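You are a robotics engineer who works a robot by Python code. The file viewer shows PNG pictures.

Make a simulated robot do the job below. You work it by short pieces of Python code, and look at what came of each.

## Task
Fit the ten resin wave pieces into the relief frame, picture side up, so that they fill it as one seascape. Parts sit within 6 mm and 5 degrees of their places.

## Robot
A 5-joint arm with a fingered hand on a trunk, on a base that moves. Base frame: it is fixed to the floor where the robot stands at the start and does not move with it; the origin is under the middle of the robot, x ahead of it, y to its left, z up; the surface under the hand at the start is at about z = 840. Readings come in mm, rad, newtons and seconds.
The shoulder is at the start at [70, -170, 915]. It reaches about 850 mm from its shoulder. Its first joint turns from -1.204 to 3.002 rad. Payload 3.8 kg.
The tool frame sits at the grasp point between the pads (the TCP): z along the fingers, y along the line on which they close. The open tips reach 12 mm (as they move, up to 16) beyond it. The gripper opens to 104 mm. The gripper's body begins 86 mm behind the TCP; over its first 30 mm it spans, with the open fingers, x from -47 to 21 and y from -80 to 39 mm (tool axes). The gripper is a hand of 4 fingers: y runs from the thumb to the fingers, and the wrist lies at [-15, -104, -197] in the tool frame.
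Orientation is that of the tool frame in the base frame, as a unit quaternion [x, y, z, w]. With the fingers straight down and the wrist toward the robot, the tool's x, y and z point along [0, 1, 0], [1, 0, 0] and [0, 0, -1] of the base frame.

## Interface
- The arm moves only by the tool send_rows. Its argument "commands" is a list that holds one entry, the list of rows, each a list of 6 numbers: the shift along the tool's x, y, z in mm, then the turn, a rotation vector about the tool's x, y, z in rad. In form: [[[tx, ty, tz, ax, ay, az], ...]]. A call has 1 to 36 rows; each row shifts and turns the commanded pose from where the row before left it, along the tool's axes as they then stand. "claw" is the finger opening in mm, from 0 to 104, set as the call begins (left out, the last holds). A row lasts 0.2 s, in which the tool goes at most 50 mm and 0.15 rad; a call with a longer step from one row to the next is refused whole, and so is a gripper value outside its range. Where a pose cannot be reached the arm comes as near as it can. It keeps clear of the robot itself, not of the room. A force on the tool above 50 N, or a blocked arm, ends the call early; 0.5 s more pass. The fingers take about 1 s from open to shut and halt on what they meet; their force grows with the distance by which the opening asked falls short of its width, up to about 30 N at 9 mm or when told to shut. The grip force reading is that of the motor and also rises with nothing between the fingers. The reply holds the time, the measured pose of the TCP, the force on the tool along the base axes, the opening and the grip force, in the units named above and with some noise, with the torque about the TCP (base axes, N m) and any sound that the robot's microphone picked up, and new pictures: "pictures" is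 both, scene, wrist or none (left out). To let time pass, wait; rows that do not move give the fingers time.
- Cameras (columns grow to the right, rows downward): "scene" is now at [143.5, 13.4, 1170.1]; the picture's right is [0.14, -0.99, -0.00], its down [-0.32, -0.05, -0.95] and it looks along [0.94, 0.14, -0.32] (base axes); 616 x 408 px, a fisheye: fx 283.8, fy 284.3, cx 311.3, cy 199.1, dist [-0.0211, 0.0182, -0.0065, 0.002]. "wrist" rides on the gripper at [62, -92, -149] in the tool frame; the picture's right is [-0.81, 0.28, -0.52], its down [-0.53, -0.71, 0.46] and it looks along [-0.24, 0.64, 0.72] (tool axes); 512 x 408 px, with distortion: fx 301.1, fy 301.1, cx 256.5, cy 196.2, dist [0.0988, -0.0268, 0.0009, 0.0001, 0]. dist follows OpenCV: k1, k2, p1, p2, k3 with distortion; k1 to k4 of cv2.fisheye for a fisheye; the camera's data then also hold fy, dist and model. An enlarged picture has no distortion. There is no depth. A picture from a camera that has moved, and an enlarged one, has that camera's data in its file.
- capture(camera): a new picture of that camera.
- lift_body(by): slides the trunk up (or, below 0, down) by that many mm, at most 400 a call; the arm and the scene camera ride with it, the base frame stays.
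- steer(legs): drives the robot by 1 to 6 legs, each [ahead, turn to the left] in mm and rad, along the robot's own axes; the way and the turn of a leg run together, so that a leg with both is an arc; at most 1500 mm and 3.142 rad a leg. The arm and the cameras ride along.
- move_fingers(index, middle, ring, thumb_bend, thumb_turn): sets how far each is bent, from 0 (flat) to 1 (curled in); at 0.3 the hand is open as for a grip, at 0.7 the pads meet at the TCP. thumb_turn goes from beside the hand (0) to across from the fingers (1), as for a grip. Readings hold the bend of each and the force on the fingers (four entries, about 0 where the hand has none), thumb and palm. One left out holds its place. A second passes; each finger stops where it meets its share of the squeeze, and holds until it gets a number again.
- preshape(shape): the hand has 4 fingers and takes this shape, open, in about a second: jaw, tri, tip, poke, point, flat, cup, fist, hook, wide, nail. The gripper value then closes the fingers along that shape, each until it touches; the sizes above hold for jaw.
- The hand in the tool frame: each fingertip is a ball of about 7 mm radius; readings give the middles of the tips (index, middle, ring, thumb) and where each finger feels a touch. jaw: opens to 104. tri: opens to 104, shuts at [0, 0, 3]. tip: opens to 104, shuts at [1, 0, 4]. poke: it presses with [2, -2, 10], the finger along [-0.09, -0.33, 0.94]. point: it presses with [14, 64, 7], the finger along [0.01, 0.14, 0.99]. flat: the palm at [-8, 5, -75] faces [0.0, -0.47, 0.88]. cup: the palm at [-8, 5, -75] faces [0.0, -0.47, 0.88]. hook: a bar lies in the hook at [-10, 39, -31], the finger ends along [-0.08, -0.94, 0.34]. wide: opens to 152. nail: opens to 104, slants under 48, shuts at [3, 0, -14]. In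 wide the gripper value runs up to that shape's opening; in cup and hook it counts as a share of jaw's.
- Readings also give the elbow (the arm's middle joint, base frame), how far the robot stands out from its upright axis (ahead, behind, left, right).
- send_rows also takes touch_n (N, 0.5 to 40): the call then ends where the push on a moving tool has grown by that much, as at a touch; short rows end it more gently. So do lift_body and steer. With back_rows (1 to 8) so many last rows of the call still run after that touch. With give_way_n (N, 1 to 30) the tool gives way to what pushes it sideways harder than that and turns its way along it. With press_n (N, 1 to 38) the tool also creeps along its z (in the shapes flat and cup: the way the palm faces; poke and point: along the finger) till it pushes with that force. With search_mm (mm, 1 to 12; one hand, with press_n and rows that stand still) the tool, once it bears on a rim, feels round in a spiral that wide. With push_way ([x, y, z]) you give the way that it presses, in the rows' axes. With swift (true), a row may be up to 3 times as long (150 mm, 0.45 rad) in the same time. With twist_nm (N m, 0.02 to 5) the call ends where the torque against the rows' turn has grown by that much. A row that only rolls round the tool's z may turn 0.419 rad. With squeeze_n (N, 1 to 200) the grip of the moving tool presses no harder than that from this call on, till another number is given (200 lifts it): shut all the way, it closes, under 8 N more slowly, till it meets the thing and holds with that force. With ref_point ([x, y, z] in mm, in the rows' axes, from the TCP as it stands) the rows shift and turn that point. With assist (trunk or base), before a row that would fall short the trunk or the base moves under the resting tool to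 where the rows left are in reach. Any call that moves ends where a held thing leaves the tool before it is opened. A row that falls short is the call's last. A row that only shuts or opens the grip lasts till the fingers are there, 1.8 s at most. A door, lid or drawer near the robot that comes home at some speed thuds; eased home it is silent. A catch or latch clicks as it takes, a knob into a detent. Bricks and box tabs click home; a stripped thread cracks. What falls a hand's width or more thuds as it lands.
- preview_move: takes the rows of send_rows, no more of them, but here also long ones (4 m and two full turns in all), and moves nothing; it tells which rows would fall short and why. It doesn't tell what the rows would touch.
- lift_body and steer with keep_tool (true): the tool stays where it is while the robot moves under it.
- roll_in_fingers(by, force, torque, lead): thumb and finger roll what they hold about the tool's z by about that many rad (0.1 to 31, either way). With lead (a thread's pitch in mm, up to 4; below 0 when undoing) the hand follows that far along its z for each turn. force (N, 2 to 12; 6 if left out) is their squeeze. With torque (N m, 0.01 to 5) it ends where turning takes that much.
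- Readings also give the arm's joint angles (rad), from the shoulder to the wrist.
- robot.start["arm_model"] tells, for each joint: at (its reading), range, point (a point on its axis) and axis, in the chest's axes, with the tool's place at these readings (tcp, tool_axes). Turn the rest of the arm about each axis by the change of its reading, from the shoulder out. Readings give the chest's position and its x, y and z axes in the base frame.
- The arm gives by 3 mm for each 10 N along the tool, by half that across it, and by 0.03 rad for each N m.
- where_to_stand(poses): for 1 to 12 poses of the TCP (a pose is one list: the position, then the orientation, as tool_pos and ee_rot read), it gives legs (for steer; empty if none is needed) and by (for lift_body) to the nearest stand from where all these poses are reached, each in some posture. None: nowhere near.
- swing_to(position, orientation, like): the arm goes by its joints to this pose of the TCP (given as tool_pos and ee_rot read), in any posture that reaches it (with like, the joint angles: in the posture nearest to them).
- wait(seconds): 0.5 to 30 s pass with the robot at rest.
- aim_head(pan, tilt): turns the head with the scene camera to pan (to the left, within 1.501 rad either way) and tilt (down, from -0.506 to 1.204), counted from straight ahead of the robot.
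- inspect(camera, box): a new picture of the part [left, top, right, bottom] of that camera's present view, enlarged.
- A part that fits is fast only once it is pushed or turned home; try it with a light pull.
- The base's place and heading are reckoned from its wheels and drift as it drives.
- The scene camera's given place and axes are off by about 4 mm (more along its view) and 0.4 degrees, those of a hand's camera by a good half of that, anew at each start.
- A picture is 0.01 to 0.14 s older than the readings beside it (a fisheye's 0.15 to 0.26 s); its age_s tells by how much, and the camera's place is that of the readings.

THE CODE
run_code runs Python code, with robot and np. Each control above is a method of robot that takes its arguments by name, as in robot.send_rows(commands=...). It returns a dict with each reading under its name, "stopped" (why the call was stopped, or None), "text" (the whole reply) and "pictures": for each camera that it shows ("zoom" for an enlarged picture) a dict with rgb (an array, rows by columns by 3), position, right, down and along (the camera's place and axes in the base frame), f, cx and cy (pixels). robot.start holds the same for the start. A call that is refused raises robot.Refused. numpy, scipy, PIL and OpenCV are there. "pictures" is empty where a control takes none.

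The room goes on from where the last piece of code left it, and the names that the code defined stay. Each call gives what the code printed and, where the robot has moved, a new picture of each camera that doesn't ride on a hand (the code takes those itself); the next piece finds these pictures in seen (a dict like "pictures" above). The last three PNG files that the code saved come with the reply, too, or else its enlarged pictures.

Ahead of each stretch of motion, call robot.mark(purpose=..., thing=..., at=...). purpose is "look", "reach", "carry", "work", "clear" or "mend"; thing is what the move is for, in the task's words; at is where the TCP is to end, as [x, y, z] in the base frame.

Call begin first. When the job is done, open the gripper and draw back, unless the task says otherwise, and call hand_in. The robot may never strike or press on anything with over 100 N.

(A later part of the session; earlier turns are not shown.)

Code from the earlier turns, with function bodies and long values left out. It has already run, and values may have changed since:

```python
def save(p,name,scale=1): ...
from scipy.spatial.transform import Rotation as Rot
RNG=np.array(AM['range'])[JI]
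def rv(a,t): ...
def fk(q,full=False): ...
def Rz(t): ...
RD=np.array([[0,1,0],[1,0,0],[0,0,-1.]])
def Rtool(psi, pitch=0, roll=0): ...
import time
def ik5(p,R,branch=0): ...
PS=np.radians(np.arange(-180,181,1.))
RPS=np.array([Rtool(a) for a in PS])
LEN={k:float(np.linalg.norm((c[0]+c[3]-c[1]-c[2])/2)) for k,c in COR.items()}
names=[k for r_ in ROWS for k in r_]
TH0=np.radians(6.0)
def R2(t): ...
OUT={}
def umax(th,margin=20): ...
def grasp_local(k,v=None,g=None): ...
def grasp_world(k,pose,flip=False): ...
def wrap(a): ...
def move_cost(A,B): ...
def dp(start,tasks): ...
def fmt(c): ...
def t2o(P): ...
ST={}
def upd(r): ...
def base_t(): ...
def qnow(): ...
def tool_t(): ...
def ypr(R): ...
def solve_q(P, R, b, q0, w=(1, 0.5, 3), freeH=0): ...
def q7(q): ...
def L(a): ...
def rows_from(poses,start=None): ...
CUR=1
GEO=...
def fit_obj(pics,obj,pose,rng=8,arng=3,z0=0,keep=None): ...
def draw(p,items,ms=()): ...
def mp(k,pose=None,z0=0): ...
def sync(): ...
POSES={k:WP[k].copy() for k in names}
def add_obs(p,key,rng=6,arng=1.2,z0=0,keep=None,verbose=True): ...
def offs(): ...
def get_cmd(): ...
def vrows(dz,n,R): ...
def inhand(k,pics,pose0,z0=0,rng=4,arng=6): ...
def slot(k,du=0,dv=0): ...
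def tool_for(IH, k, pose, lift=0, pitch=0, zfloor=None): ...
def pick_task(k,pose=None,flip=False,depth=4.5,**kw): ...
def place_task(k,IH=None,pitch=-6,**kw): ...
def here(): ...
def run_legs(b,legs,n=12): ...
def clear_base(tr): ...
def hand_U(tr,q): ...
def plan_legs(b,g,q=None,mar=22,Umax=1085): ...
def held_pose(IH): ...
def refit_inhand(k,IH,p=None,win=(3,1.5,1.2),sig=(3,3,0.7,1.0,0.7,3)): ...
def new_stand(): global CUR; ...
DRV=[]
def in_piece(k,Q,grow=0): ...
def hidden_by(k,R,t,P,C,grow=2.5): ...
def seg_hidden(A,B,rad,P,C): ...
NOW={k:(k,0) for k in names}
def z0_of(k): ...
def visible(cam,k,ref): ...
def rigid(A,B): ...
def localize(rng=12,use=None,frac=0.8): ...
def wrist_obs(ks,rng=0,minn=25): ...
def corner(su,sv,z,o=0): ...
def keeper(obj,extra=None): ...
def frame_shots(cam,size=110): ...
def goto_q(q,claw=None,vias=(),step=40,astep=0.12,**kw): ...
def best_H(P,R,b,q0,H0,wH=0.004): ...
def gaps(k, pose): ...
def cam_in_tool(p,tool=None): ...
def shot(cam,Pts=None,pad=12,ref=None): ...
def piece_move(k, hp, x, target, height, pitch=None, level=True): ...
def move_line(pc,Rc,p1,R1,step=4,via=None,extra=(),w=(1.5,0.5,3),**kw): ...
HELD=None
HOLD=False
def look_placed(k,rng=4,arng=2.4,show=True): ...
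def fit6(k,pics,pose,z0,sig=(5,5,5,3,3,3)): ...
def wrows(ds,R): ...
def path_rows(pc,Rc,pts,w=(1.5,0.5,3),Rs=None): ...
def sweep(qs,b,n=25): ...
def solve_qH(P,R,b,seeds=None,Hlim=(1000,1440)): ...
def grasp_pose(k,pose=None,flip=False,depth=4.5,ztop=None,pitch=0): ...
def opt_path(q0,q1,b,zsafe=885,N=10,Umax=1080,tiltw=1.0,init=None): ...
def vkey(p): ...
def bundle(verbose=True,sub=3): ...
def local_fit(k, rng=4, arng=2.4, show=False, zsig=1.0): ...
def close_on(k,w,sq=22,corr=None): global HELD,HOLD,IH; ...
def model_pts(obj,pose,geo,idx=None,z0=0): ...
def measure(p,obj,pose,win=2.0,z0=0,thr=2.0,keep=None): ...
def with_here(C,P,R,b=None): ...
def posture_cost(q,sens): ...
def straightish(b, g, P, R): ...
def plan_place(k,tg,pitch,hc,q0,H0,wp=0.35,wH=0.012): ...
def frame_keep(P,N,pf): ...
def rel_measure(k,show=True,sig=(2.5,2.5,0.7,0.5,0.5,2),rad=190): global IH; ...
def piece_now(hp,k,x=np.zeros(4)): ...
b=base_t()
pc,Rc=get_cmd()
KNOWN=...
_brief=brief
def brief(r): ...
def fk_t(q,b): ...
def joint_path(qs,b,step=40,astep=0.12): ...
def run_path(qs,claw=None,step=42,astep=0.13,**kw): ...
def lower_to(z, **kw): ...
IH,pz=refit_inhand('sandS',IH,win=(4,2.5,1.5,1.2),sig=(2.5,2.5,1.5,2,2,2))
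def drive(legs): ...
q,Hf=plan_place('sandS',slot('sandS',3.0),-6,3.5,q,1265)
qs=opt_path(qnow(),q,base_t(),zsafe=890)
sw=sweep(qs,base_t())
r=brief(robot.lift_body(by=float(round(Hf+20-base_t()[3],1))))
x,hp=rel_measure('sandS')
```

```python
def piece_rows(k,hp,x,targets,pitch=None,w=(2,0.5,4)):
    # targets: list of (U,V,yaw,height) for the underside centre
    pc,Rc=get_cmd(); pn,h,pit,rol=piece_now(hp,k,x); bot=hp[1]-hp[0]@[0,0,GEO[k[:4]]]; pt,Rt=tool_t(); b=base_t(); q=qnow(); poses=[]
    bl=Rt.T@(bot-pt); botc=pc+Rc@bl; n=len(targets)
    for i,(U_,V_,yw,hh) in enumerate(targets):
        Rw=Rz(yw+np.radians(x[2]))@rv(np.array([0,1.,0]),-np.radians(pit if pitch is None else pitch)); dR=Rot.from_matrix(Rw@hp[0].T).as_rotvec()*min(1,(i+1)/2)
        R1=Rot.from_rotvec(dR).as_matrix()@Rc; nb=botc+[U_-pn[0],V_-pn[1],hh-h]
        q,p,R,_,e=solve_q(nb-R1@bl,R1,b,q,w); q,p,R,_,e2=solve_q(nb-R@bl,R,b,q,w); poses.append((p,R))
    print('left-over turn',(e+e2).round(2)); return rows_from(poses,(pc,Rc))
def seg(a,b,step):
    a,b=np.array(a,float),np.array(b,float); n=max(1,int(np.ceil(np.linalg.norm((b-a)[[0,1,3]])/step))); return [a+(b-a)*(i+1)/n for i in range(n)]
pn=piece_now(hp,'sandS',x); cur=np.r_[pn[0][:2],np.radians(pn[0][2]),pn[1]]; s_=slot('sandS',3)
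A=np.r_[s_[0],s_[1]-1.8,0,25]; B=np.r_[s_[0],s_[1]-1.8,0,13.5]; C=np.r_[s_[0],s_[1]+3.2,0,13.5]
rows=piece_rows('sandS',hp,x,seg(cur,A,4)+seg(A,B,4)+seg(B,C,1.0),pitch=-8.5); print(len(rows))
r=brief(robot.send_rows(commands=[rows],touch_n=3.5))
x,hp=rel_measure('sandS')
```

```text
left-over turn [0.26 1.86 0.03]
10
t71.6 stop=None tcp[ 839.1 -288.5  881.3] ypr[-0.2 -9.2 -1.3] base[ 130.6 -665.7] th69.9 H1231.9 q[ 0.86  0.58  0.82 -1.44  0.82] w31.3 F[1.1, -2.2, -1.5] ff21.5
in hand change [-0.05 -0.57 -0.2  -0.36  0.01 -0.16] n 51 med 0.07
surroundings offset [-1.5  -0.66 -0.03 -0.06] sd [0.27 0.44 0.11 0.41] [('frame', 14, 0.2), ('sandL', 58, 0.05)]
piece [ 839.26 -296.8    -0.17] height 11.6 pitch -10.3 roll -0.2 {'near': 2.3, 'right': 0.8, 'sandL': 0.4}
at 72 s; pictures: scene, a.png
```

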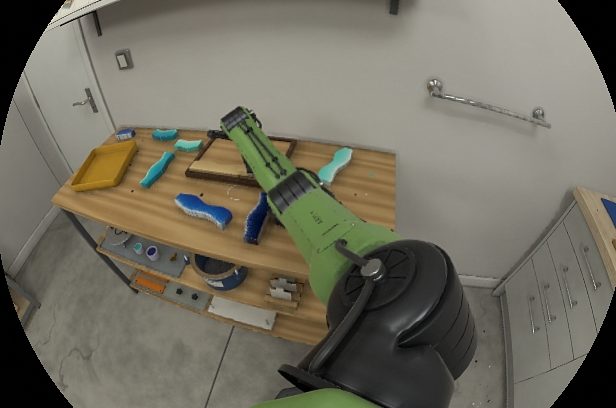

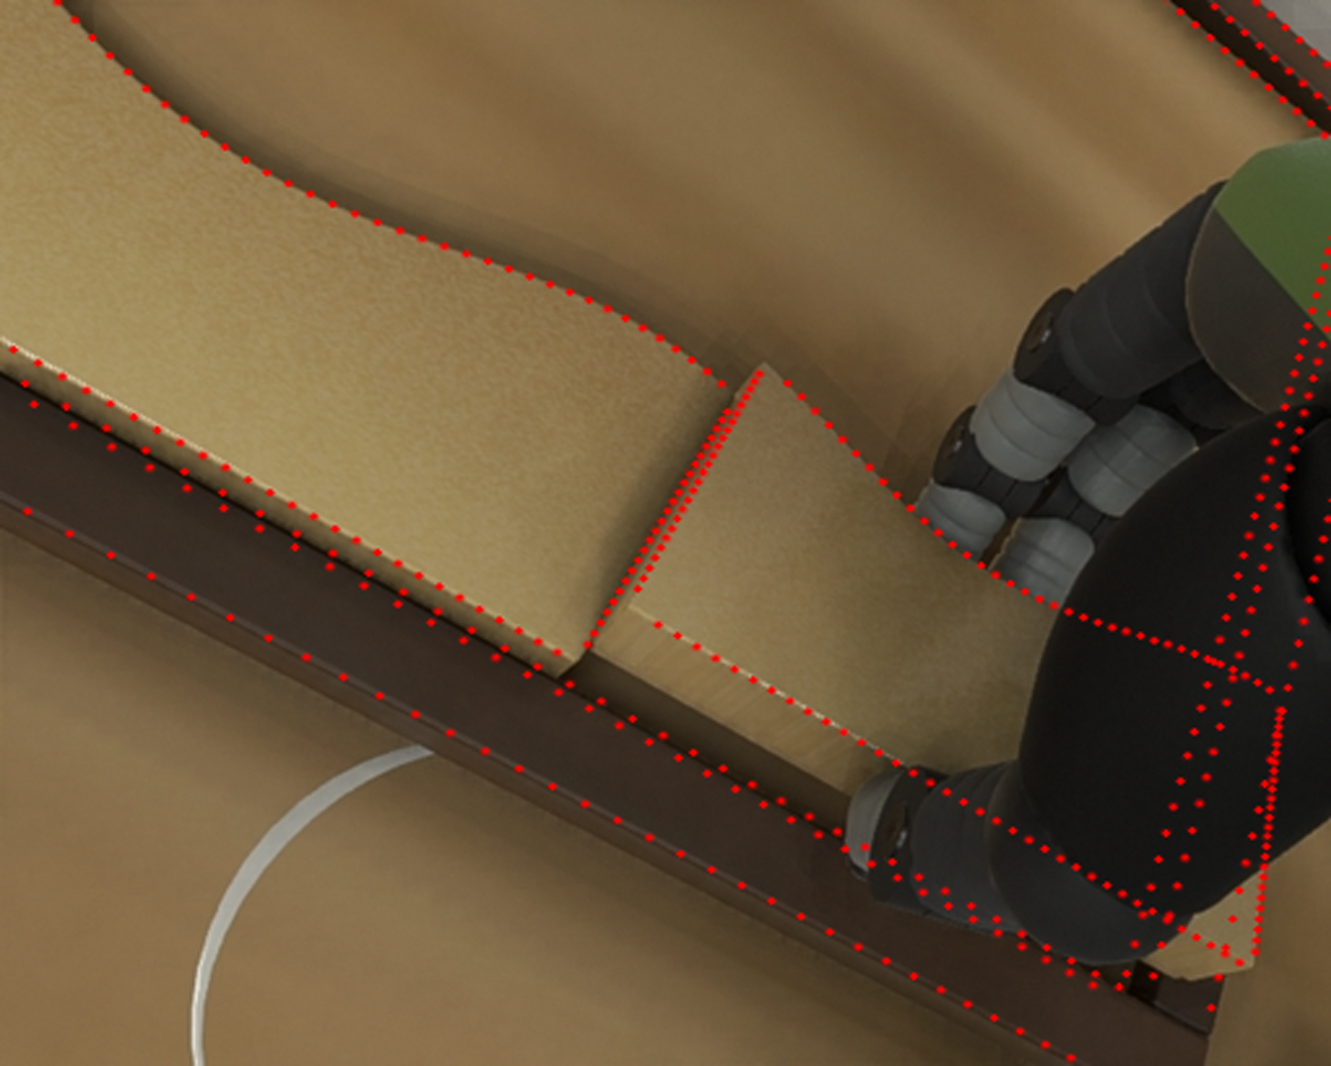

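```python
def release_and_draw(k,hp,x,draw_=None,dv=0.,openby=13):
    global HELD,HOLD
    pn=piece_now(hp,k,x)[0]; pc,Rc=get_cmd()
    r=brief(robot.send_rows(commands=[vrows(0.6,1,Rc)+[[0]*6]*2],claw=float(round(ST['gripper_width']+openby))))
    HELD=None; HOLD=False; key=k+'@%d'%(1+sum(a.startswith(k+'@') for a in POSES)); POSES[key]=np.r_[pn[:2]+x[:2],np.radians(pn[2]+x[2])]; NOW[k]=(key,1)
    p=look_placed(k); x6,sd,md=fit6(k,[p],POSES[key],GEO['floor']); print('6dof',x6.round(2),'sd',sd.round(2),'z ref',x[3].round(2))
    return r
pc,Rc=get_cmd()
r=brief(robot.send_rows(commands=[path_rows(pc,Rc,[(0.6,-1.2,-1.5),(0.6,-1.4,-3),(0.6,-1.4,-4.5),(0.6,-1.4,-5.7),(0.6,-1.4,-6.8),(0.6,-1.4,-7.8),(0.6,-1.4,-8.8)],w=(2,0.5,4))],touch_n=3))
x,hp=rel_measure('sandS',show=False)
if piece_now(hp,'sandS',x)[1]<7.0: r=release_and_draw('sandS',hp,x)
```

```text
t73.2 stop=None tcp[ 839.7 -290.   874. ] ypr[-0.2 -9.2 -1.2] base[ 130.2 -665.3] th69.9 H1231.9 q[ 0.86  0.58  0.8  -1.42  0.82] w31.3 F[0.3, 0.6, 1.2] ff22.1
in hand change [-0.2  -1.07 -0.91  0.08 -0.08 -0.81] n 51 med 0.12
surroundings offset [-1.3   0.08  0.06  0.04] sd [0.28 0.35 0.11 0.39] [('frame', 14, 0.2), ('sandL', 56, 0.05)]
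piece [ 840.22 -297.85   -0.98] height 3.7 pitch -10.2 roll -0.2 {'near': 2.5, 'right': -0.6, 'sandL': 1.2}
t74.7 stop=None tcp[ 838.5 -289.1  874. ] ypr[-0.2 -9.2 -1.3] base[ 130.5 -665.2] th69.9 H1231.9 q[ 0.85  0.58  0.81 -1.42  0.82] w44.3 F[0.0, 0.5, 0.1] ff0.1
sandS [ 839.2 -298.3] 0.12 (25, 0.05) {'near': 2.3, 'right': -0.6, 'sandL': 2.0}
6dof [-0.05  0.14  0.1  -0.15  0.07 -0.11] sd [1.1  3.17 3.41 1.97 1.98 0.61] z ref 0.04
at 75 s; pictures: scene, a.png
```

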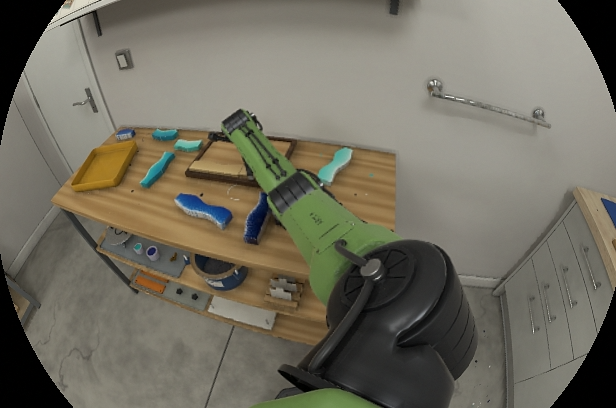

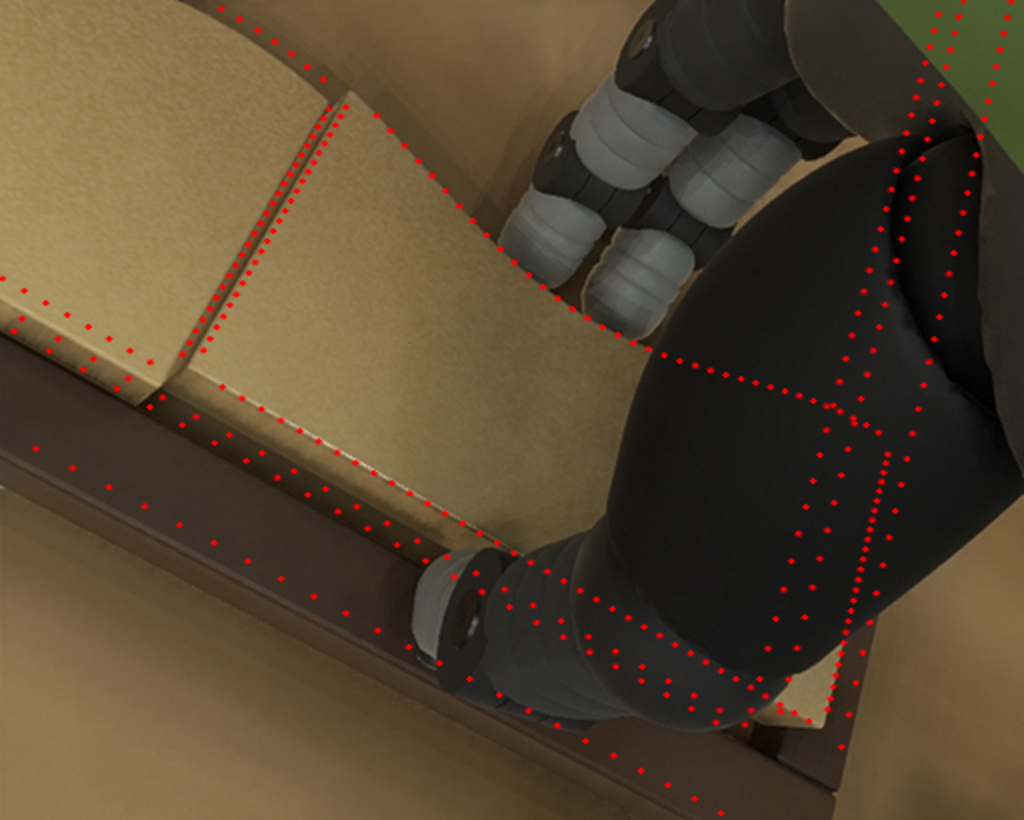

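```python
def draw_home(k,dist,dv=0.,touch=4.5):
    pc,Rc=get_cmd(); robot.mark(purpose='work',thing=NAME[k],at=L(t2o(pc+[-dist,dv,0])))
    ds=[2.5]; 
    while ds[-1]<dist-0.01: ds.append(min(dist,ds[-1]+(2.2 if ds[-1]<dist-5 else 1.3)))
    pts=[(-d,dv*d/dist,0) for d in ds]+[(-dist+4,dv,1),(-dist+5.5,dv,9)]
    return brief(robot.send_rows(commands=[path_rows(pc,Rc,pts,w=(2,0.5,4))],touch_n=touch,back_rows=2))
NAME={k:('long ' if k[4]=='L' else 'short ')+k[:4]+' wave piece' for k in names}
r=draw_home('sandS',11.0)
c,psi,w=grasp_world('mintS',POSES['mintS'],True)
robot.mark(purpose='clear',thing=NAME['sandS'],at=L(t2o(tool_t()[0]+[0,0,70])))
r=brief(robot.lift_body(by=70))
def survey(ks=None,show=True):
    # wrist view of what lies in the frame; adds to the joint fit
    ref=shot('wrist'); 
    for k in NOW:
        if NOW[k][1] and (ks is None or k in ks):
            P_,ok=visible('wrist',k,ref)
            if ok.sum()>25: add_obs(shot('wrist',P_[ok],pad=12,ref=ref),NOW[k][0],rng=5 if ks else 2,arng=1.8,z0=GEO['floor'],keep=keeper(k))
    frame_shots('wrist',90); bundle(False)
    for k in NOW:
        if NOW[k][1]: print(k,(POSES[NOW[k][0]]-slot(k))[:2].round(1),np.degrees(POSES[NOW[k][0]][2]).round(1),gaps(k,POSES[NOW[k][0]]))
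    if show: save(shot('wrist',np.concatenate([mp(k,POSES[NOW[k][0]],GEO['floor']) for k in NOW if NOW[k][1]]),pad=20,ref=ref),'a.png',2)
POSES[NOW['sandS'][0]]=slot('sandS',0.3,-0.5); survey()
```

```text
t77.0 stop=None tcp[ 832.  -287.9  880.5] ypr[-0.1 -8.6 -1.3] base[ 130.5 -665.2] th69.9 H1231.9 q[ 0.83  0.57  0.88 -1.47  0.83] w44.1 F[-1.2, 0.3, -0.2] ff0.1
t78.4 stop=None tcp[ 833.4 -288.4  952.3] ypr[-0.2 -8.6 -1.3] base[ 131. -665.] th69.9 H1301.3 q[ 0.83  0.57  0.89 -1.47  0.83] w44.3 F[-0.3, 0.8, 0.4] ff0.1
wrist 4 sandL@1 [-1.  -1.5] 0.05 (106, 0.12)
wrist 4 sandS@1 [-1.5 -0.1] -0.18 (29, 0.06)
sandL [ 0.3 -0.2] 0.0 {'near': 0.2, 'left': 0.9, 'sandS': -0.4}
sandS [-0.6  1. ] -0.2 {'near': -0.8, 'right': 1.6, 'sandL': -0.4}
at 78 s; pictures: scene, a.png
```

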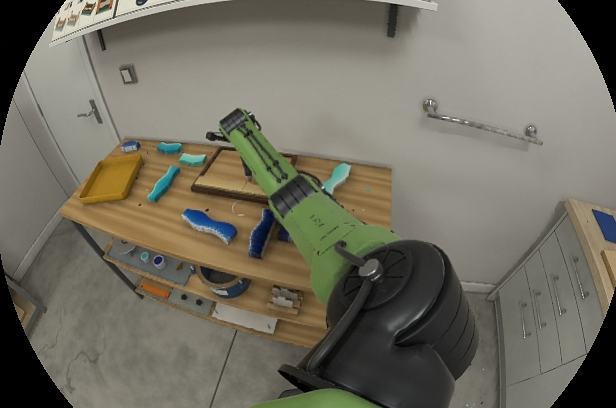

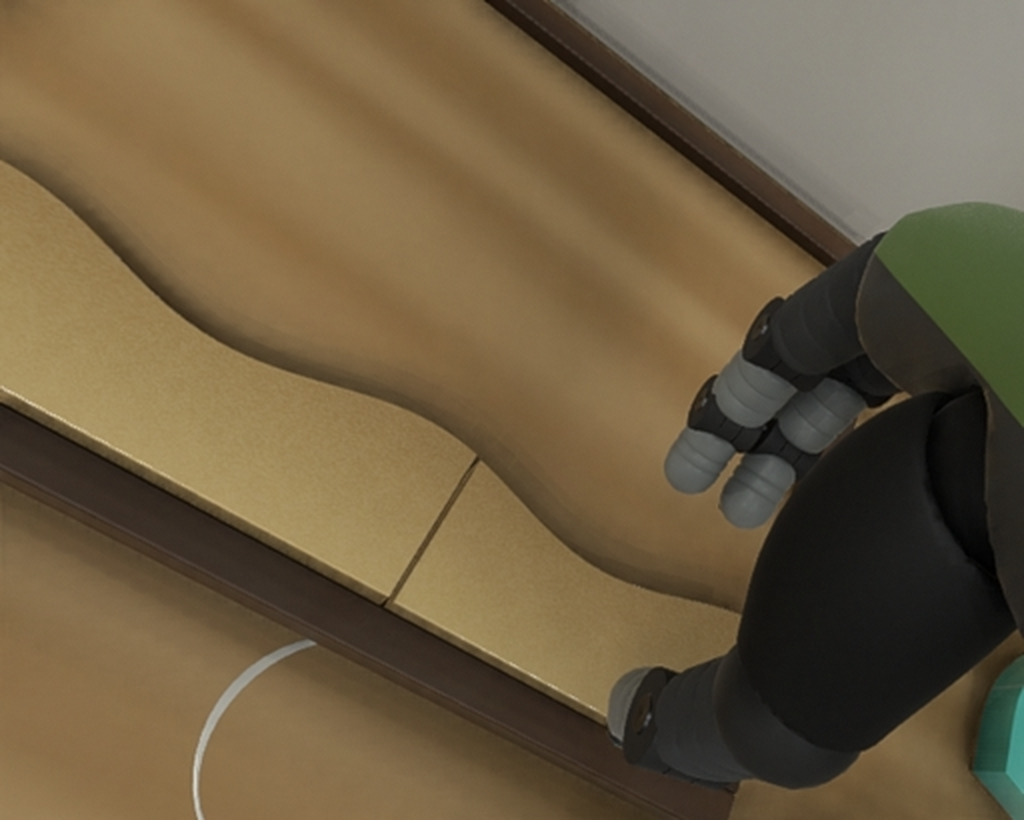

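```python
TRAY=np.array([(905,420),(800,640),(575,535),(685,308)])@R2(-TH0).T*0.99
def obstacles(skip=()):
    o=[OUT[k][::4]@R2(POSES[NOW[k][0]][2]).T+POSES[NOW[k][0]][:2] for k in NOW if k not in skip and not NOW[k][1]]
    F=POSES['frame']; fr=np.array([(-128,-165),(-128,165),(128,165),(128,-165)])+F[:2]
    for poly in (fr,TRAY):
        o.append(np.concatenate([np.linspace(poly[i],poly[(i+1)%4],25) for i in range(4)]))
    return np.concatenate(o)
def flip_cands(k,spots,bases,Hs=np.arange(1060,1441,20.),psis=np.radians(np.arange(-180,180,7.5))):
    z=GEO['zt']+GEO[k[:4]]-2; ob=obstacles([k]); out=[]; B=np.array(bases)
    for sp in spots:
        for ia,pa in enumerate(psis[:len(psis)//2]):
            d=(ob-sp)@R2(pa)
            if ((np.abs(d[:,0])<62)&(np.abs(d[:,1])<LEN[k]/2+28)).any(): continue
            if sp[0]-abs(np.sin(pa))*(LEN[k]/2+12)-abs(np.cos(pa))*30<572: continue
            sols=[]
            for ps_ in (pa,pa+np.pi):
                dd=sp-B[:,:2]; c_,s_=np.cos(B[:,2]),np.sin(B[:,2]); xy=np.stack([c_*dd[:,0]+s_*dd[:,1],-s_*dd[:,0]+c_*dd[:,1]],1)
                p=np.concatenate([np.repeat(xy[:,None],len(Hs),1),np.tile((z-Hs)[None,:,None],(len(B),1,1))],-1)
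                a=ps_-B[:,2]; Rr=np.zeros((len(B),1,3,3)); Rr[:,0,0,0]=-np.sin(a); Rr[:,0,1,0]=np.cos(a); Rr[:,0,0,1]=np.cos(a); Rr[:,0,1,1]=np.sin(a); Rr[:,0,2,2]=-1
                q,e,ok=ik5(p,np.broadcast_to(Rr,(len(B),len(Hs),3,3)))
                mm=np.minimum(q-RNG[:,0],RNG[:,1]-q).min(-1); ok&=(mm>0.12)&(q[...,2]>0.5)
                m=ok[:,:-1]&ok[:,1:]&(e[:,:-1]*e[:,1:]<=0)&(np.abs(e[:,:-1]-e[:,1:])<0.3); has=m.any(1); j=m.argmax(1)
                sols.append((has,Hs[j]+10,q[np.arange(len(B)),j]))
            for i in np.where(sols[0][0]&sols[1][0])[0]:
                for a,b_ in ((0,1),(1,0)): out.append(np.r_[B[i],sols[a][1][i],sols[a][2][i],sols[b_][1][i],sols[b_][2][i],sp,pa+np.pi*a])
    return np.array(out)
bases=[(u,v,np.radians(t)) for u in (40,80,120,160,200,230) for v in range(-600,301,40) for t in range(10,111,10)]
spots=[np.array([u,v],float) for u in (610,635,660,690,730,770) for v in range(-40,221,40)]
t0=time.time(); FC=flip_cands('mintS',spots,bases); print(len(FC),time.time()-t0)
def flip_dp(FC,Tpick,Tplace,nxt,start,top=6):
    Cp=Tpick[np.argsort(Tpick[:,9])[:1200]]; c0=move_cost(start[None],Cp)[0]+Cp[:,9]
    A=np.c_[FC[:,:9],np.zeros((len(FC),2))]; Bq=np.c_[FC[:,:3],FC[:,9:15],np.zeros((len(FC),2))]
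    own=posture_cost(FC[:,4:9],0.)+posture_cost(FC[:,10:15],0.)+np.abs(FC[:,3]-FC[:,9])/100+np.abs(FC[:,4:9]-FC[:,10:15]).max(1)+np.clip(FC[:,5]-1.1,0,None)*4+np.clip(FC[:,11]-1.1,0,None)*4
    keep=np.argsort(own)[:4000]; A,Bq,own,FC=A[keep],Bq[keep],own[keep],FC[keep]
    M=c0[:,None]+move_cost(Cp,A); ip=M.argmin(0); c1=M.min(0)+own
    Cl=Tplace[np.argsort(Tplace[:,9])[:1200]]; Cn=nxt[np.argsort(nxt[:,9])[:800]]; tail=(move_cost(Cl,Cn)+Cn[:,9]).min(1)+Cl[:,9]
    M=move_cost(Bq,Cl)+tail; il=M.argmin(1); tot=c1+M.min(1); out=[]
    for i in np.argsort(tot)[:top]:
        f=FC[i]; print(f"tot {tot[i]:.1f} pick {fmt(Cp[ip[i]])[:32]} | base {f[0]:.0f},{f[1]:.0f},{np.degrees(f[2]):.0f} spot {f[15:17]} psi {np.degrees(wrap(f[17])):.0f} Ha {f[3]} qa {f[4:9].round(1)} Hb {f[9]} qb {f[10:15].round(1)} | place {fmt(Cl[il[i]])[:24]}"); out.append((Cp[ip[i]],f,Cl[il[i]]))
    return out
POSES['mintL@0']=POSES['mintL'].copy(); NOW['mintL']=('mintL@0',0)
Tp=pick_task('mintS',flip=True)[1]; Tl=place_task('mintS',pitch=-9)[1]; Tn=pick_task('mintL')[1]
opts=flip_dp(FC,Tp,Tl,Tn,np.r_[base_t()[:3],1260,qnow(),0,0],10)
```

```text
0 3.041111469268799
Traceback (most recent call last):
  File "code69", line 44, in <module>
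    opts=flip_dp(FC,Tp,Tl,Tn,np.r_[base_t()[:3],1260,qnow(),0,0],10)
  File "code69", line 33, in flip_dp
    A=np.c_[FC[:,:9],np.zeros((len(FC),2))]; Bq=np.c_[FC[:,:3],FC[:,9:15],np.zeros((len(FC),2))]
            ~~^^^^^^
IndexError: too many indices for array: array is 1-dimensional, but 2 were indexed
at 78 s; pictures: none, as the robot has not moved
```

```python
def yaw_span(x,y,z=859,Hs=np.arange(1060,1461,10.),mar=0.1):
    res=[]
    p=np.stack([np.full((len(Hs),len(PS)),x),np.full((len(Hs),len(PS)),y),np.tile((z-Hs)[:,None],(1,len(PS)))],-1); Rr=np.broadcast_to(RPS,(len(Hs),)+RPS.shape)
    S=set()
    for br in (0,1):
        q,e,ok=ik5(p,Rr,br); ok&=(np.minimum(q-RNG[:,0],RNG[:,1]-q).min(-1)>mar)&(q[...,2]>0.42)
        m=ok[:-1]&ok[1:]&(e[:-1]*e[1:]<=0)&(np.abs(e[:-1]-e[1:])<0.3); S|=set(np.degrees(PS[m.any(0)]).round().astype(int).tolist())
    S=sorted(S); runs=[]
    for a in S:
        if runs and a-runs[-1][1]<=2: runs[-1][1]=a
        else: runs.append([a,a])
    return runs
for y in (-100,-200,-300,-400,-500,-600,-700):
    print(y,' '.join(f"x{x}:{yaw_span(x,y)}" for x in (0,100,200,300,400,480)))
```

```text
-100 x0:[] x100:[] x200:[[1, 2]] x300:[[6, 9]] x400:[[8, 14]] x480:[[8, 14]]
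-200 x0:[] x100:[[2, 2]] x200:[[-1, 0]] x300:[[-7, -5], [68, 113]] x400:[[-11, -7], [38, 72]] x480:[[-11, -7]]
-300 x0:[[-154, -148]] x100:[] x200:[[-5, 11]] x300:[[-28, -16], [5, 6], [13, 15]] x400:[[-42, -21], [-10, 117]] x480:[[-37, -21], [-3, 65]]
-400 x0:[[-131, -126]] x100:[[-130, -102]] x200:[[-136, -68], [-8, 16]] x300:[[-149, -149], [-87, 1], [32, 32]] x400:[[-169, -165], [-73, -37], [-13, 85]] x480:[[-64, -37], [-10, 84], [116, 117]]
-500 x0:[[-112, -112]] x100:[[-103, -92], [4, 12]] x200:[[-101, -68], [-17, 14], [19, 21]] x300:[[-128, -55], [-40, -40], [-35, 7], [16, 19], [28, 28]] x400:[[-166, -153], [-113, -58], [-12, -4], [10, 16], [20, 65], [68, 71], [75, 76]] x480:[[-89, -53], [-16, 63]]
-600 x0:[[-12, 10], [14, 14]] x100:[[-83, -82], [-16, 13], [17, 17]] x200:[[-62, 14], [17, 19], [24, 24]] x300:[[-34, -14], [-8, -3], [3, 6], [12, 12]] x400:[[-157, -79], [-15, -9], [-3, 1], [4, 65]] x480:[[-103, -68], [-16, 29]]
-700 x0:[[-85, -80], [-57, -57]] x100:[[-69, 10], [13, 17]] x200:[[-47, 3], [6, 7], [10, 10], [13, 14], [17, 17], [20, 20], [23, 23], [26, 26]] x300:[[-27, -27], [-18, -18], [-12, -12], [25, 30], [33, 33]] x400:[[-129, -105], [-26, -26], [-21, -19], [-16, 14]] x480:[[-96, -87], [-19, -9]]
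at 78 s; pictures: none, as the robot has not moved
```

```python
def posture_cost(q,sens):
    m=np.minimum(q-RNG[:,0],RNG[:,1]-q).copy(); m[...,2]=np.minimum(q[...,2]-0.25,RNG[2,1]-q[...,2])
    return (np.clip(0.3-m,0,None)**2).sum(-1)*60+np.clip(np.degrees(sens)-0.2,0,None)*20+np.clip(q[...,1]-1.2,0,None)*3
def cands(P,Rt,Us=np.arange(0,261,20),ths=np.radians(np.arange(0,121,5)),Hs=np.arange(1060,1441,40),Vs=None,brs=(0,1)):
    out=[]; Vs=P[1]+np.arange(-850,850,10.) if Vs is None else Vs
    for th in ths:
        us=Us[Us<=umax(th,22)]
        U_,H_,V_=np.meshgrid(us,Hs,Vs,indexing='ij'); R=Rz(-th)@Rt
        def mk(U_,V_,H_): return np.concatenate([np.stack([P[0]-U_,P[1]-V_],-1)@R2(th),(P[2]-H_)[...,None]],-1)
        pp=mk(U_,V_,H_)
        for br in brs:
            q,e,ok=ik5(pp,R,br)
            m=ok[...,:-1]&ok[...,1:]&(e[...,:-1]*e[...,1:]<=0)&(np.abs(e[...,:-1]-e[...,1:])<0.3)
            if not m.any(): continue
            e0=e[...,:-1][m]; e1=e[...,1:][m]; V=V_[...,:-1][m]+(Vs[1]-Vs[0])*e0/(e0-e1); U=U_[...,:-1][m]; H=H_[...,:-1][m]
            p=mk(U,V,H); q,e,ok=ik5(p,R,br)
            G_=np.stack([ik5(p+d,R,br)[1]-e for d in np.eye(3)],1); sens=np.linalg.norm(G_[:,:2],axis=1)/np.sqrt(1+(np.degrees(G_[:,2])/0.12)**2)
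            mm=np.minimum(q-RNG[:,0],RNG[:,1]-q).min(-1); good=ok&(mm>0.08)&(q[:,2]>0.45)&(q[:,1]<1.9)&(V>-1050)
            out.append(np.c_[U,V,np.full_like(V,th),H,q,posture_cost(q,sens)+np.clip(0.7-q[:,2],0,None)*8,np.degrees(G_[:,2])][good])
    return np.concatenate(out) if out else np.zeros((0,11))
def flip_search(k,spots,start,nxt,psis=range(-165,180,15),top=8):
    z=GEO['zt']+GEO[k[:4]]-2; ob=obstacles([k]); cut=lambda C,n: C[np.argsort(C[:,9])[:n]]
    Cp=cut(pick_task(k,POSES[NOW[k][0]],flip=True)[1],700); c0=move_cost(start[None],Cp)[0]+Cp[:,9]
    Cl=cut(place_task(k,pitch=-9)[1],900); Cn=cut(nxt,600); tail=(move_cost(Cl,Cn)+Cn[:,9]).min(1)+Cl[:,9]; res=[]
    kw=dict(Us=np.arange(20,241,40),ths=np.radians(np.arange(0,121,10)),Hs=np.arange(1080,1441,40)); base={}
    for u in sorted({s_[0] for s_ in spots}):
        for pd in psis: base[u,pd]=cut(cands(np.array([u,0,z]),Rtool(np.radians(pd)),**kw),350)
    for sp in spots:
        for pd in psis:
            pa=np.radians(pd); pb=(pd+360)%360-180; d=(ob-sp)@R2(pa)
            if ((np.abs(d[:,0])<62)&(np.abs(d[:,1])<LEN[k]/2+28)).any() or sp[0]-abs(np.sin(pa))*(LEN[k]/2+12)-abs(np.cos(pa))*30<572 or (sp[0],pb) not in base: continue
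            A=base[sp[0],pd].copy(); Bq=base[sp[0],pb].copy()
            if not len(A) or not len(Bq): continue
            A[:,1]+=sp[1]; Bq[:,1]+=sp[1]
            M1=c0[:,None]+move_cost(Cp,A); M2=(M1.min(0)+A[:,9])[:,None]+move_cost(A,Bq); M3=(M2.min(0)+Bq[:,9])[:,None]+move_cost(Bq,Cl)+tail
            ib,il=np.unravel_index(M3.argmin(),M3.shape); ia=M2[:,ib].argmin(); ip=M1[:,ia].argmin(); res.append((M3.min(),sp,pd,Cp[ip],A[ia],Bq[ib],Cl[il]))
    res.sort(key=lambda a:a[0])
    for a in res[:top]:
        print(f"tot {a[0]:.1f} spot {a[1]} psi {a[2]}"); 
        for c in a[3:]: print('     ',fmt(c))
    return res
t0=time.time(); spots=[np.array([u,v],float) for u in (630,670,740) for v in (-20,20,60,100,140,180)]
Tn=pick_task('mintL')[1]
res=flip_search('mintS',spots,np.r_[base_t()[:3],1260,qnow(),0,0],Tn,top=6); print(time.time()-t0)
```

```text
tot 19.0 spot [670. -20.] psi 105
      U220 V-315 th70 H1260 q[ 0.68  0.61  0.87 -1.18  0.83] cost0.0 sens-0.05
      U220 V-300 th90 H1360 q[-0.98  1.34  1.7   0.03  1.13] cost1.4 sens0.71
      U220 V-435 th90 H1400 q[ 0.58  0.42  0.66 -1.84  2.54] cost1.4 sens-0.07
      U220 V-413 th65 H1380 q[ 0.56  0.47  0.9  -1.21  0.95] cost0.0 sens-0.05
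tot 19.8 spot [670. -20.] psi -75
      U220 V-315 th70 H1260 q[ 0.68  0.61  0.87 -1.18  0.83] cost0.0 sens-0.05
      U220 V-435 th90 H1400 q[ 0.58  0.42  0.66 -1.84  2.54] cost1.4 sens-0.07
      U220 V-420 th110 H1400 q[-0.9   1.15  1.34  0.17  1.22] cost0.2 sens0.33
      U220 V-413 th65 H1380 q[ 0.56  0.47  0.9  -1.21  0.95] cost0.0 sens-0.05
tot 21.9 spot [670.  20.] psi -105
      U220 V-282 th70 H1340 q[ 0.61  0.6   0.7  -0.95  0.87] cost0.0 sens-0.08
      U220 V-282 th70 H1440 q[ 0.67  0.21  0.46 -1.77  2.87] cost4.3 sens-0.07
      U220 V-240 th90 H1400 q[-0.84  1.02  1.76 -0.38  1.22] cost0.0 sens0.14
      U220 V-413 th65 H1380 q[ 0.56  0.47  0.9  -1.21  0.95] cost0.0 sens-0.05
tot 23.1 spot [630. 140.] psi 165
      U220 V-325 th70 H1220 q[ 0.73  0.62  0.93 -1.28  0.8 ] cost0.0 sens-0.03
      U220 V-402 th110 H1200 q[-1.01  1.84  1.02  1.09  1.03] cost3.4 sens-0.51
      U220 V-406 th110 H1400 q[ 0.27  0.63  0.97 -1.55  1.91] cost0.0 sens-0.10
      U220 V-413 th65 H1380 q[ 0.56  0.47  0.9  -1.21  0.95] cost0.0 sens-0.05
tot 23.2 spot [670.  20.] psi 75
      U220 V-315 th70 H1260 q[ 0.68  0.61  0.87 -1.18  0.83] cost0.0 sens-0.05
      U220 V-274 th90 H1360 q[-0.88  1.21  1.86 -0.46  1.42] cost0.1 sens0.24
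      U220 V-282 th70 H1440 q[ 0.67  0.21  0.46 -1.77  2.87] cost4.3 sens-0.07
      U220 V-394 th65 H1420 q[ 0.53  0.46  0.79 -1.08  0.96] cost0.0 sens-0.06
tot 23.3 spot [630. 100.] psi 165
      U200 V-353 th75 H1220 q[ 0.83  0.69  0.69 -1.15  0.79] cost0.4 sens-0.04
      U220 V-442 th110 H1200 q[-1.01  1.84  1.02  1.09  1.03] cost3.4 sens-0.51
      U220 V-446 th110 H1400 q[ 0.27  0.63  0.97 -1.55  1.91] cost0.0 sens-0.10
      U220 V-413 th65 H1380 q[ 0.56  0.47  0.9  -1.21  0.95] cost0.0 sens-0.05
14.890283584594727
at 78 s; pictures: none, as the robot has not moved
```

```python
refs=shot('scene'); P_,ok=visible('scene','mintL',refs); print(ok.mean()); p=shot('scene',P_,pad=12,ref=refs)
ps,ms,inf=fit_obj([p],'mintL',POSES['mintL@0'],8,4.2,keep=lambda P,N,pf: P[:,0]>900); print(ps-POSES['mintL'],inf); POSES['mintL@0']=ps
save(draw(p,[('mintL',ps)]),'a.png',1.4)
P,R,w=grasp_pose('mintL'); print(P,ypr(R),w)
for o in solve_qH(P,R,base_t()): print(o[0].round(2),round(o[1]),o[2].round(2))
T=[('pick mintL',with_here(cands(P,R),P,R)),place_task('mintL',pitch=-9),pick_task('mintS',flip=True)]
path,c_=dp(np.r_[base_t()[:3],1260,qnow(),0,0],T)
for (nm,_),c in zip(T,path): print(nm,fmt(c))
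```

```text
0.29878048780487804
[-1.16620751  4.02216503 -0.08998472] (114, 0.08)
[ 939.2140493  -523.80780305  860.17750336] [58.9262285 -0.         0.       ] 35.49999999999798
[-0.96  1.81  0.83  0.62  1.97] 1161 [0. 0. 0.]
pick mintL U160 V-594 th75 H1260 q[-0.93  1.49  0.83  0.57  1.71] cost1.2 sens1.99
place mintL U160 V-592 th70 H1260 q[ 0.8   0.61  0.81 -1.44  1.02] cost0.0 sens-0.03
pick mintS U220 V-315 th70 H1260 q[ 0.68  0.61  0.87 -1.18  0.83] cost0.0 sens-0.05
at 78 s; pictures: a.png
```

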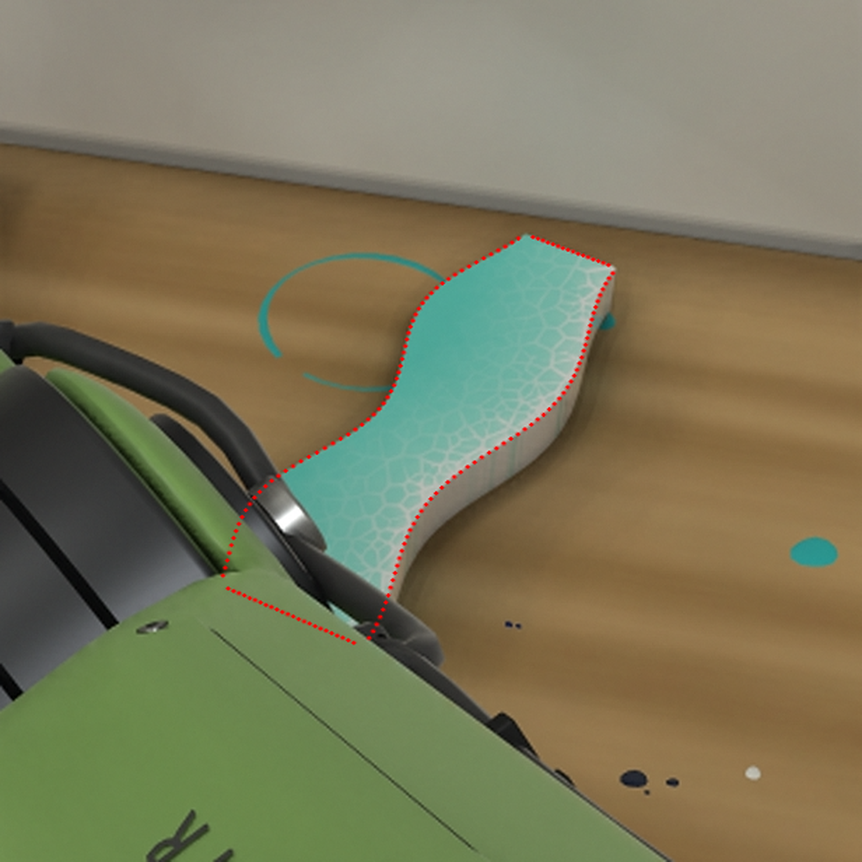

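```python
def nominal_place(k,pitch=-9,hc=6):
    c,g_,w=grasp_local(k); IHn=(Rtool(g_).T@np.eye(3),Rtool(g_).T@(np.r_[-c,1.5]))
    IHn=(IHn[0],IHn[1]+[0,-0.5,0]); return tool_for(IHn,k,slot(k,3),hc,pitch)
Pt,Rt_=nominal_place('mintL'); print(Pt,ypr(Rt_))
e_,legs,g=straightish(base_t(),path[1],Pt,Rt_); print(e_,legs,g.round(2))
for o in solve_qH(P,R,g[:3]): print(o[0].round(2),round(o[1]),o[2].round(2))
robot.mark(purpose='reach',thing=NAME['mintL'],at=L(t2o(P)))
r=drive(legs); pics=localize(use=['mintS','tealL','tealS','blueL','blueS']); print(base_t())
qg,Hg,e=solve_qH(P,R,base_t())[0]; print(qg.round(2),Hg,e)
qs=opt_path(qnow(),qg,base_t(),zsafe=895); print(sweep(qs,base_t(),11).round())
```

```text
[ 886.35480405 -246.31843472  881.02442562] [-12.14516694  -8.80174865  -1.88606715]
0.001226409969951411 [[94.0, 0.0]] [ 163.31 -575.97    1.22 1260.      0.78    0.63    0.82   -1.45    1.  ]
[-0.93  1.57  0.91  0.54  1.72] 1247 [-0. -0. -0.]
t80.5 stop=None tcp[ 865.9 -196.2  950.9] ypr[-0.2 -8.7 -1.4] base[ 165.1 -574.2] th70.0 H1301.5 q[ 0.83  0.57  0.89 -1.47  0.83] w44.3 F[-0.7, -0.8, -0.3] ff0.1
expected [ 163.3 -576. ] 69.9 settled by [ 0.3 -1.5]
  mintS [0.3 2.1] 0.02 (117, 0.13)
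  tealL [0.1 2. ] 0.07 (159, 0.12)
  tealS [0.4 2.5] 0.03 (123, 0.1)
  blueS [0.1 2.9] -0.06 (99, 0.11)
  blueL [0.2 1.9] 0.04 (173, 0.11)
corr [0.2 2.3] 0.04
[ 164.40568327 -575.95124086    1.22018653 1301.5       ]
[-0.93  1.57  0.92  0.54  1.72] 1248.5799789483442 [-0.00002123 -0.00003304 -0.00000132]
[[ 866. -198.  953.  941.  927. 1164. 1130.   -0.   -9.   -1.]
 [ 911. -228.  935.  923.  965. 1128. 1108.   -0.    2.    3.]
 [ 945. -261.  925.  911.  993. 1095. 1094.    1.   11.    6.]
 [ 969. -295.  920.  901. 1015. 1069. 1091.    5.   19.    7.]
 [ 984. -330.  919.  896. 1029. 1050. 1101.   11.   25.    7.]
 [ 991. -365.  919.  894. 1038. 1041. 1122.   20.   28.    5.]
 [ 991. -397.  919.  895. 1041. 1042. 1152.   29.   28.    2.]
 [ 984. -430.  917.  895. 1039. 1052. 1187.   38.   25.   -1.]
 [ 973. -462.  915.  897. 1032. 1069. 1222.   47.   19.   -2.]
 [ 957. -494.  914.  901. 1022. 1090. 1254.   53.   10.   -2.]
 [ 939. -524.  913.  901. 1008. 1110. 1277.   59.    0.   -0.]]
at 80 s; pictures: scene, 355_zoom.png, 356_zoom.png, 357_zoom.png
```

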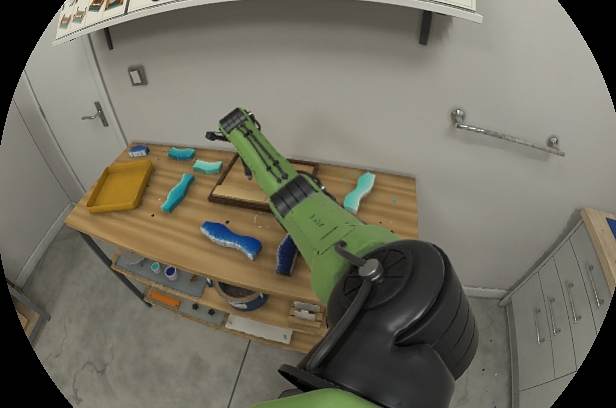

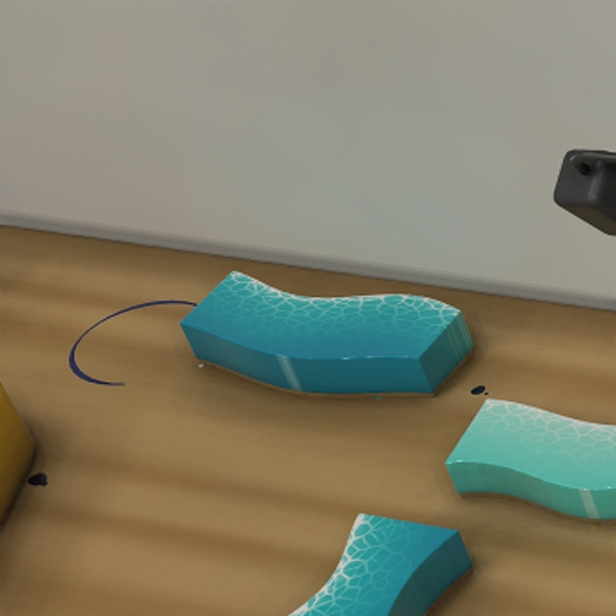

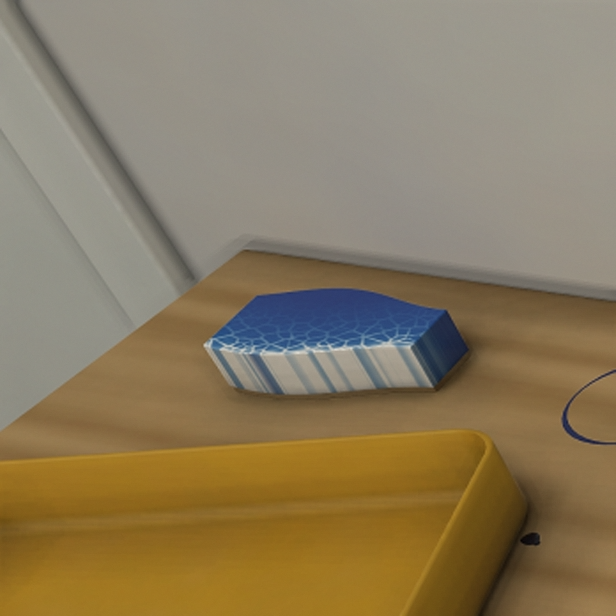

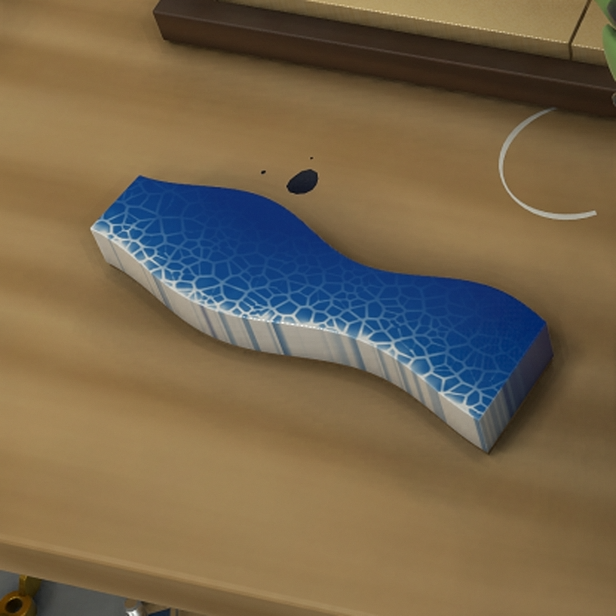

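```python
DEPTH=5.5
def finish_pick(k,flip=False,sq=24,tol=(4,4.5,3)):
    ps,ztop=local_fit(k,rng=6); P,R,w=grasp_pose(k,ps,flip,ztop=ztop,depth=DEPTH); pt,Rt=tool_t(); d=Rt.T@(P-pt); d[:2]=R2(-np.radians(ypr(Rt)[0]))[::-1]@(P-pt)[:2]
    dy=np.degrees(wrap(np.radians(ypr(R)[0]-ypr(Rt)[0]))); print('offset along',d[0].round(1),'across',d[1].round(1),'yaw',dy.round(1),'down',(pt[2]-P[2]).round(1),'tilt',ypr(Rt)[1:].round(1))
    if abs(d[0])>tol[0] or abs(d[1])>tol[1] or abs(dy)>tol[2]: raise RuntimeError('needs a correction')
    r=brief(robot.lift_body(by=float(round(P[2]-pt[2],1))))
    if r['stopped'] or abs(r['ft_force'][2])>4: raise RuntimeError('touched something')
    ps,ztop=local_fit(k); P,R,w=grasp_pose(k,ps,flip,ztop=ztop,depth=DEPTH); pt,Rt=tool_t(); print('left',(P-pt).round(1))
    corr=None
    if abs(P[2]-pt[2])>1.3:
        if abs(P[2]-pt[2])>4: raise RuntimeError('height')
        corr=vrows(P[2]-pt[2],1,Rt)
    return close_on(k,w,sq,corr)
r=run_path(qs,claw=float(round(w+16)))
r=finish_pick('mintL')
```

```text
t84.6 stop=None tcp[ 938.6 -524.5  911.3] ypr[58.7  0.3  0.1] base[ 164.3 -575.9] th69.9 H1301.0 q[-0.93  1.56  0.92  0.54  1.72] w49.8 F[0.4, -0.2, 0.1] ff0.1
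mintL seen at [ 2.6 -3.6] -0.16 dz -1.2 n 96 med 0.05
offset along -3.1 across -1.2 yaw 0.0 down 54.9 tilt [0.2 0.1]
t85.9 stop=None tcp[ 938.3 -525.1  858. ] ypr[58.5  0.2 -0.1] base[ 163.1 -576.2] th69.9 H1247.8 q[-0.93  1.56  0.92  0.53  1.72] w49.8 F[-0.3, -0.2, -0.8] ff0.0
mintL seen at [ 1.4 -3.1] -0.13 dz -1.38 n 85 med 0.05
left [ 1.9 -1.7 -0.1]
t87.6 stop=None tcp[ 938.7 -522.9  857.7] ypr[58.5  0.3  0.1] base[ 163.6 -576.2] th69.9 H1247.8 q[-0.93  1.56  0.92  0.53  1.72] w29.3 F[-0.2, 0.1, -0.8] ff23.4
[10.9, 11.5, 0.0, 0.1, 22.4, 0.0] [[8.0, 17.2, 3.9], [-10.4, 17.9, 3.9], None, [0.3, -18.4, 3.6]]
mintL seen at [ 2.5 -2.9] -2.82 dz 0.13 n 88 med 0.05
in hand [-14.3   2.8  -2.7] 9.4
at 88 s; pictures: scene, a.png
```

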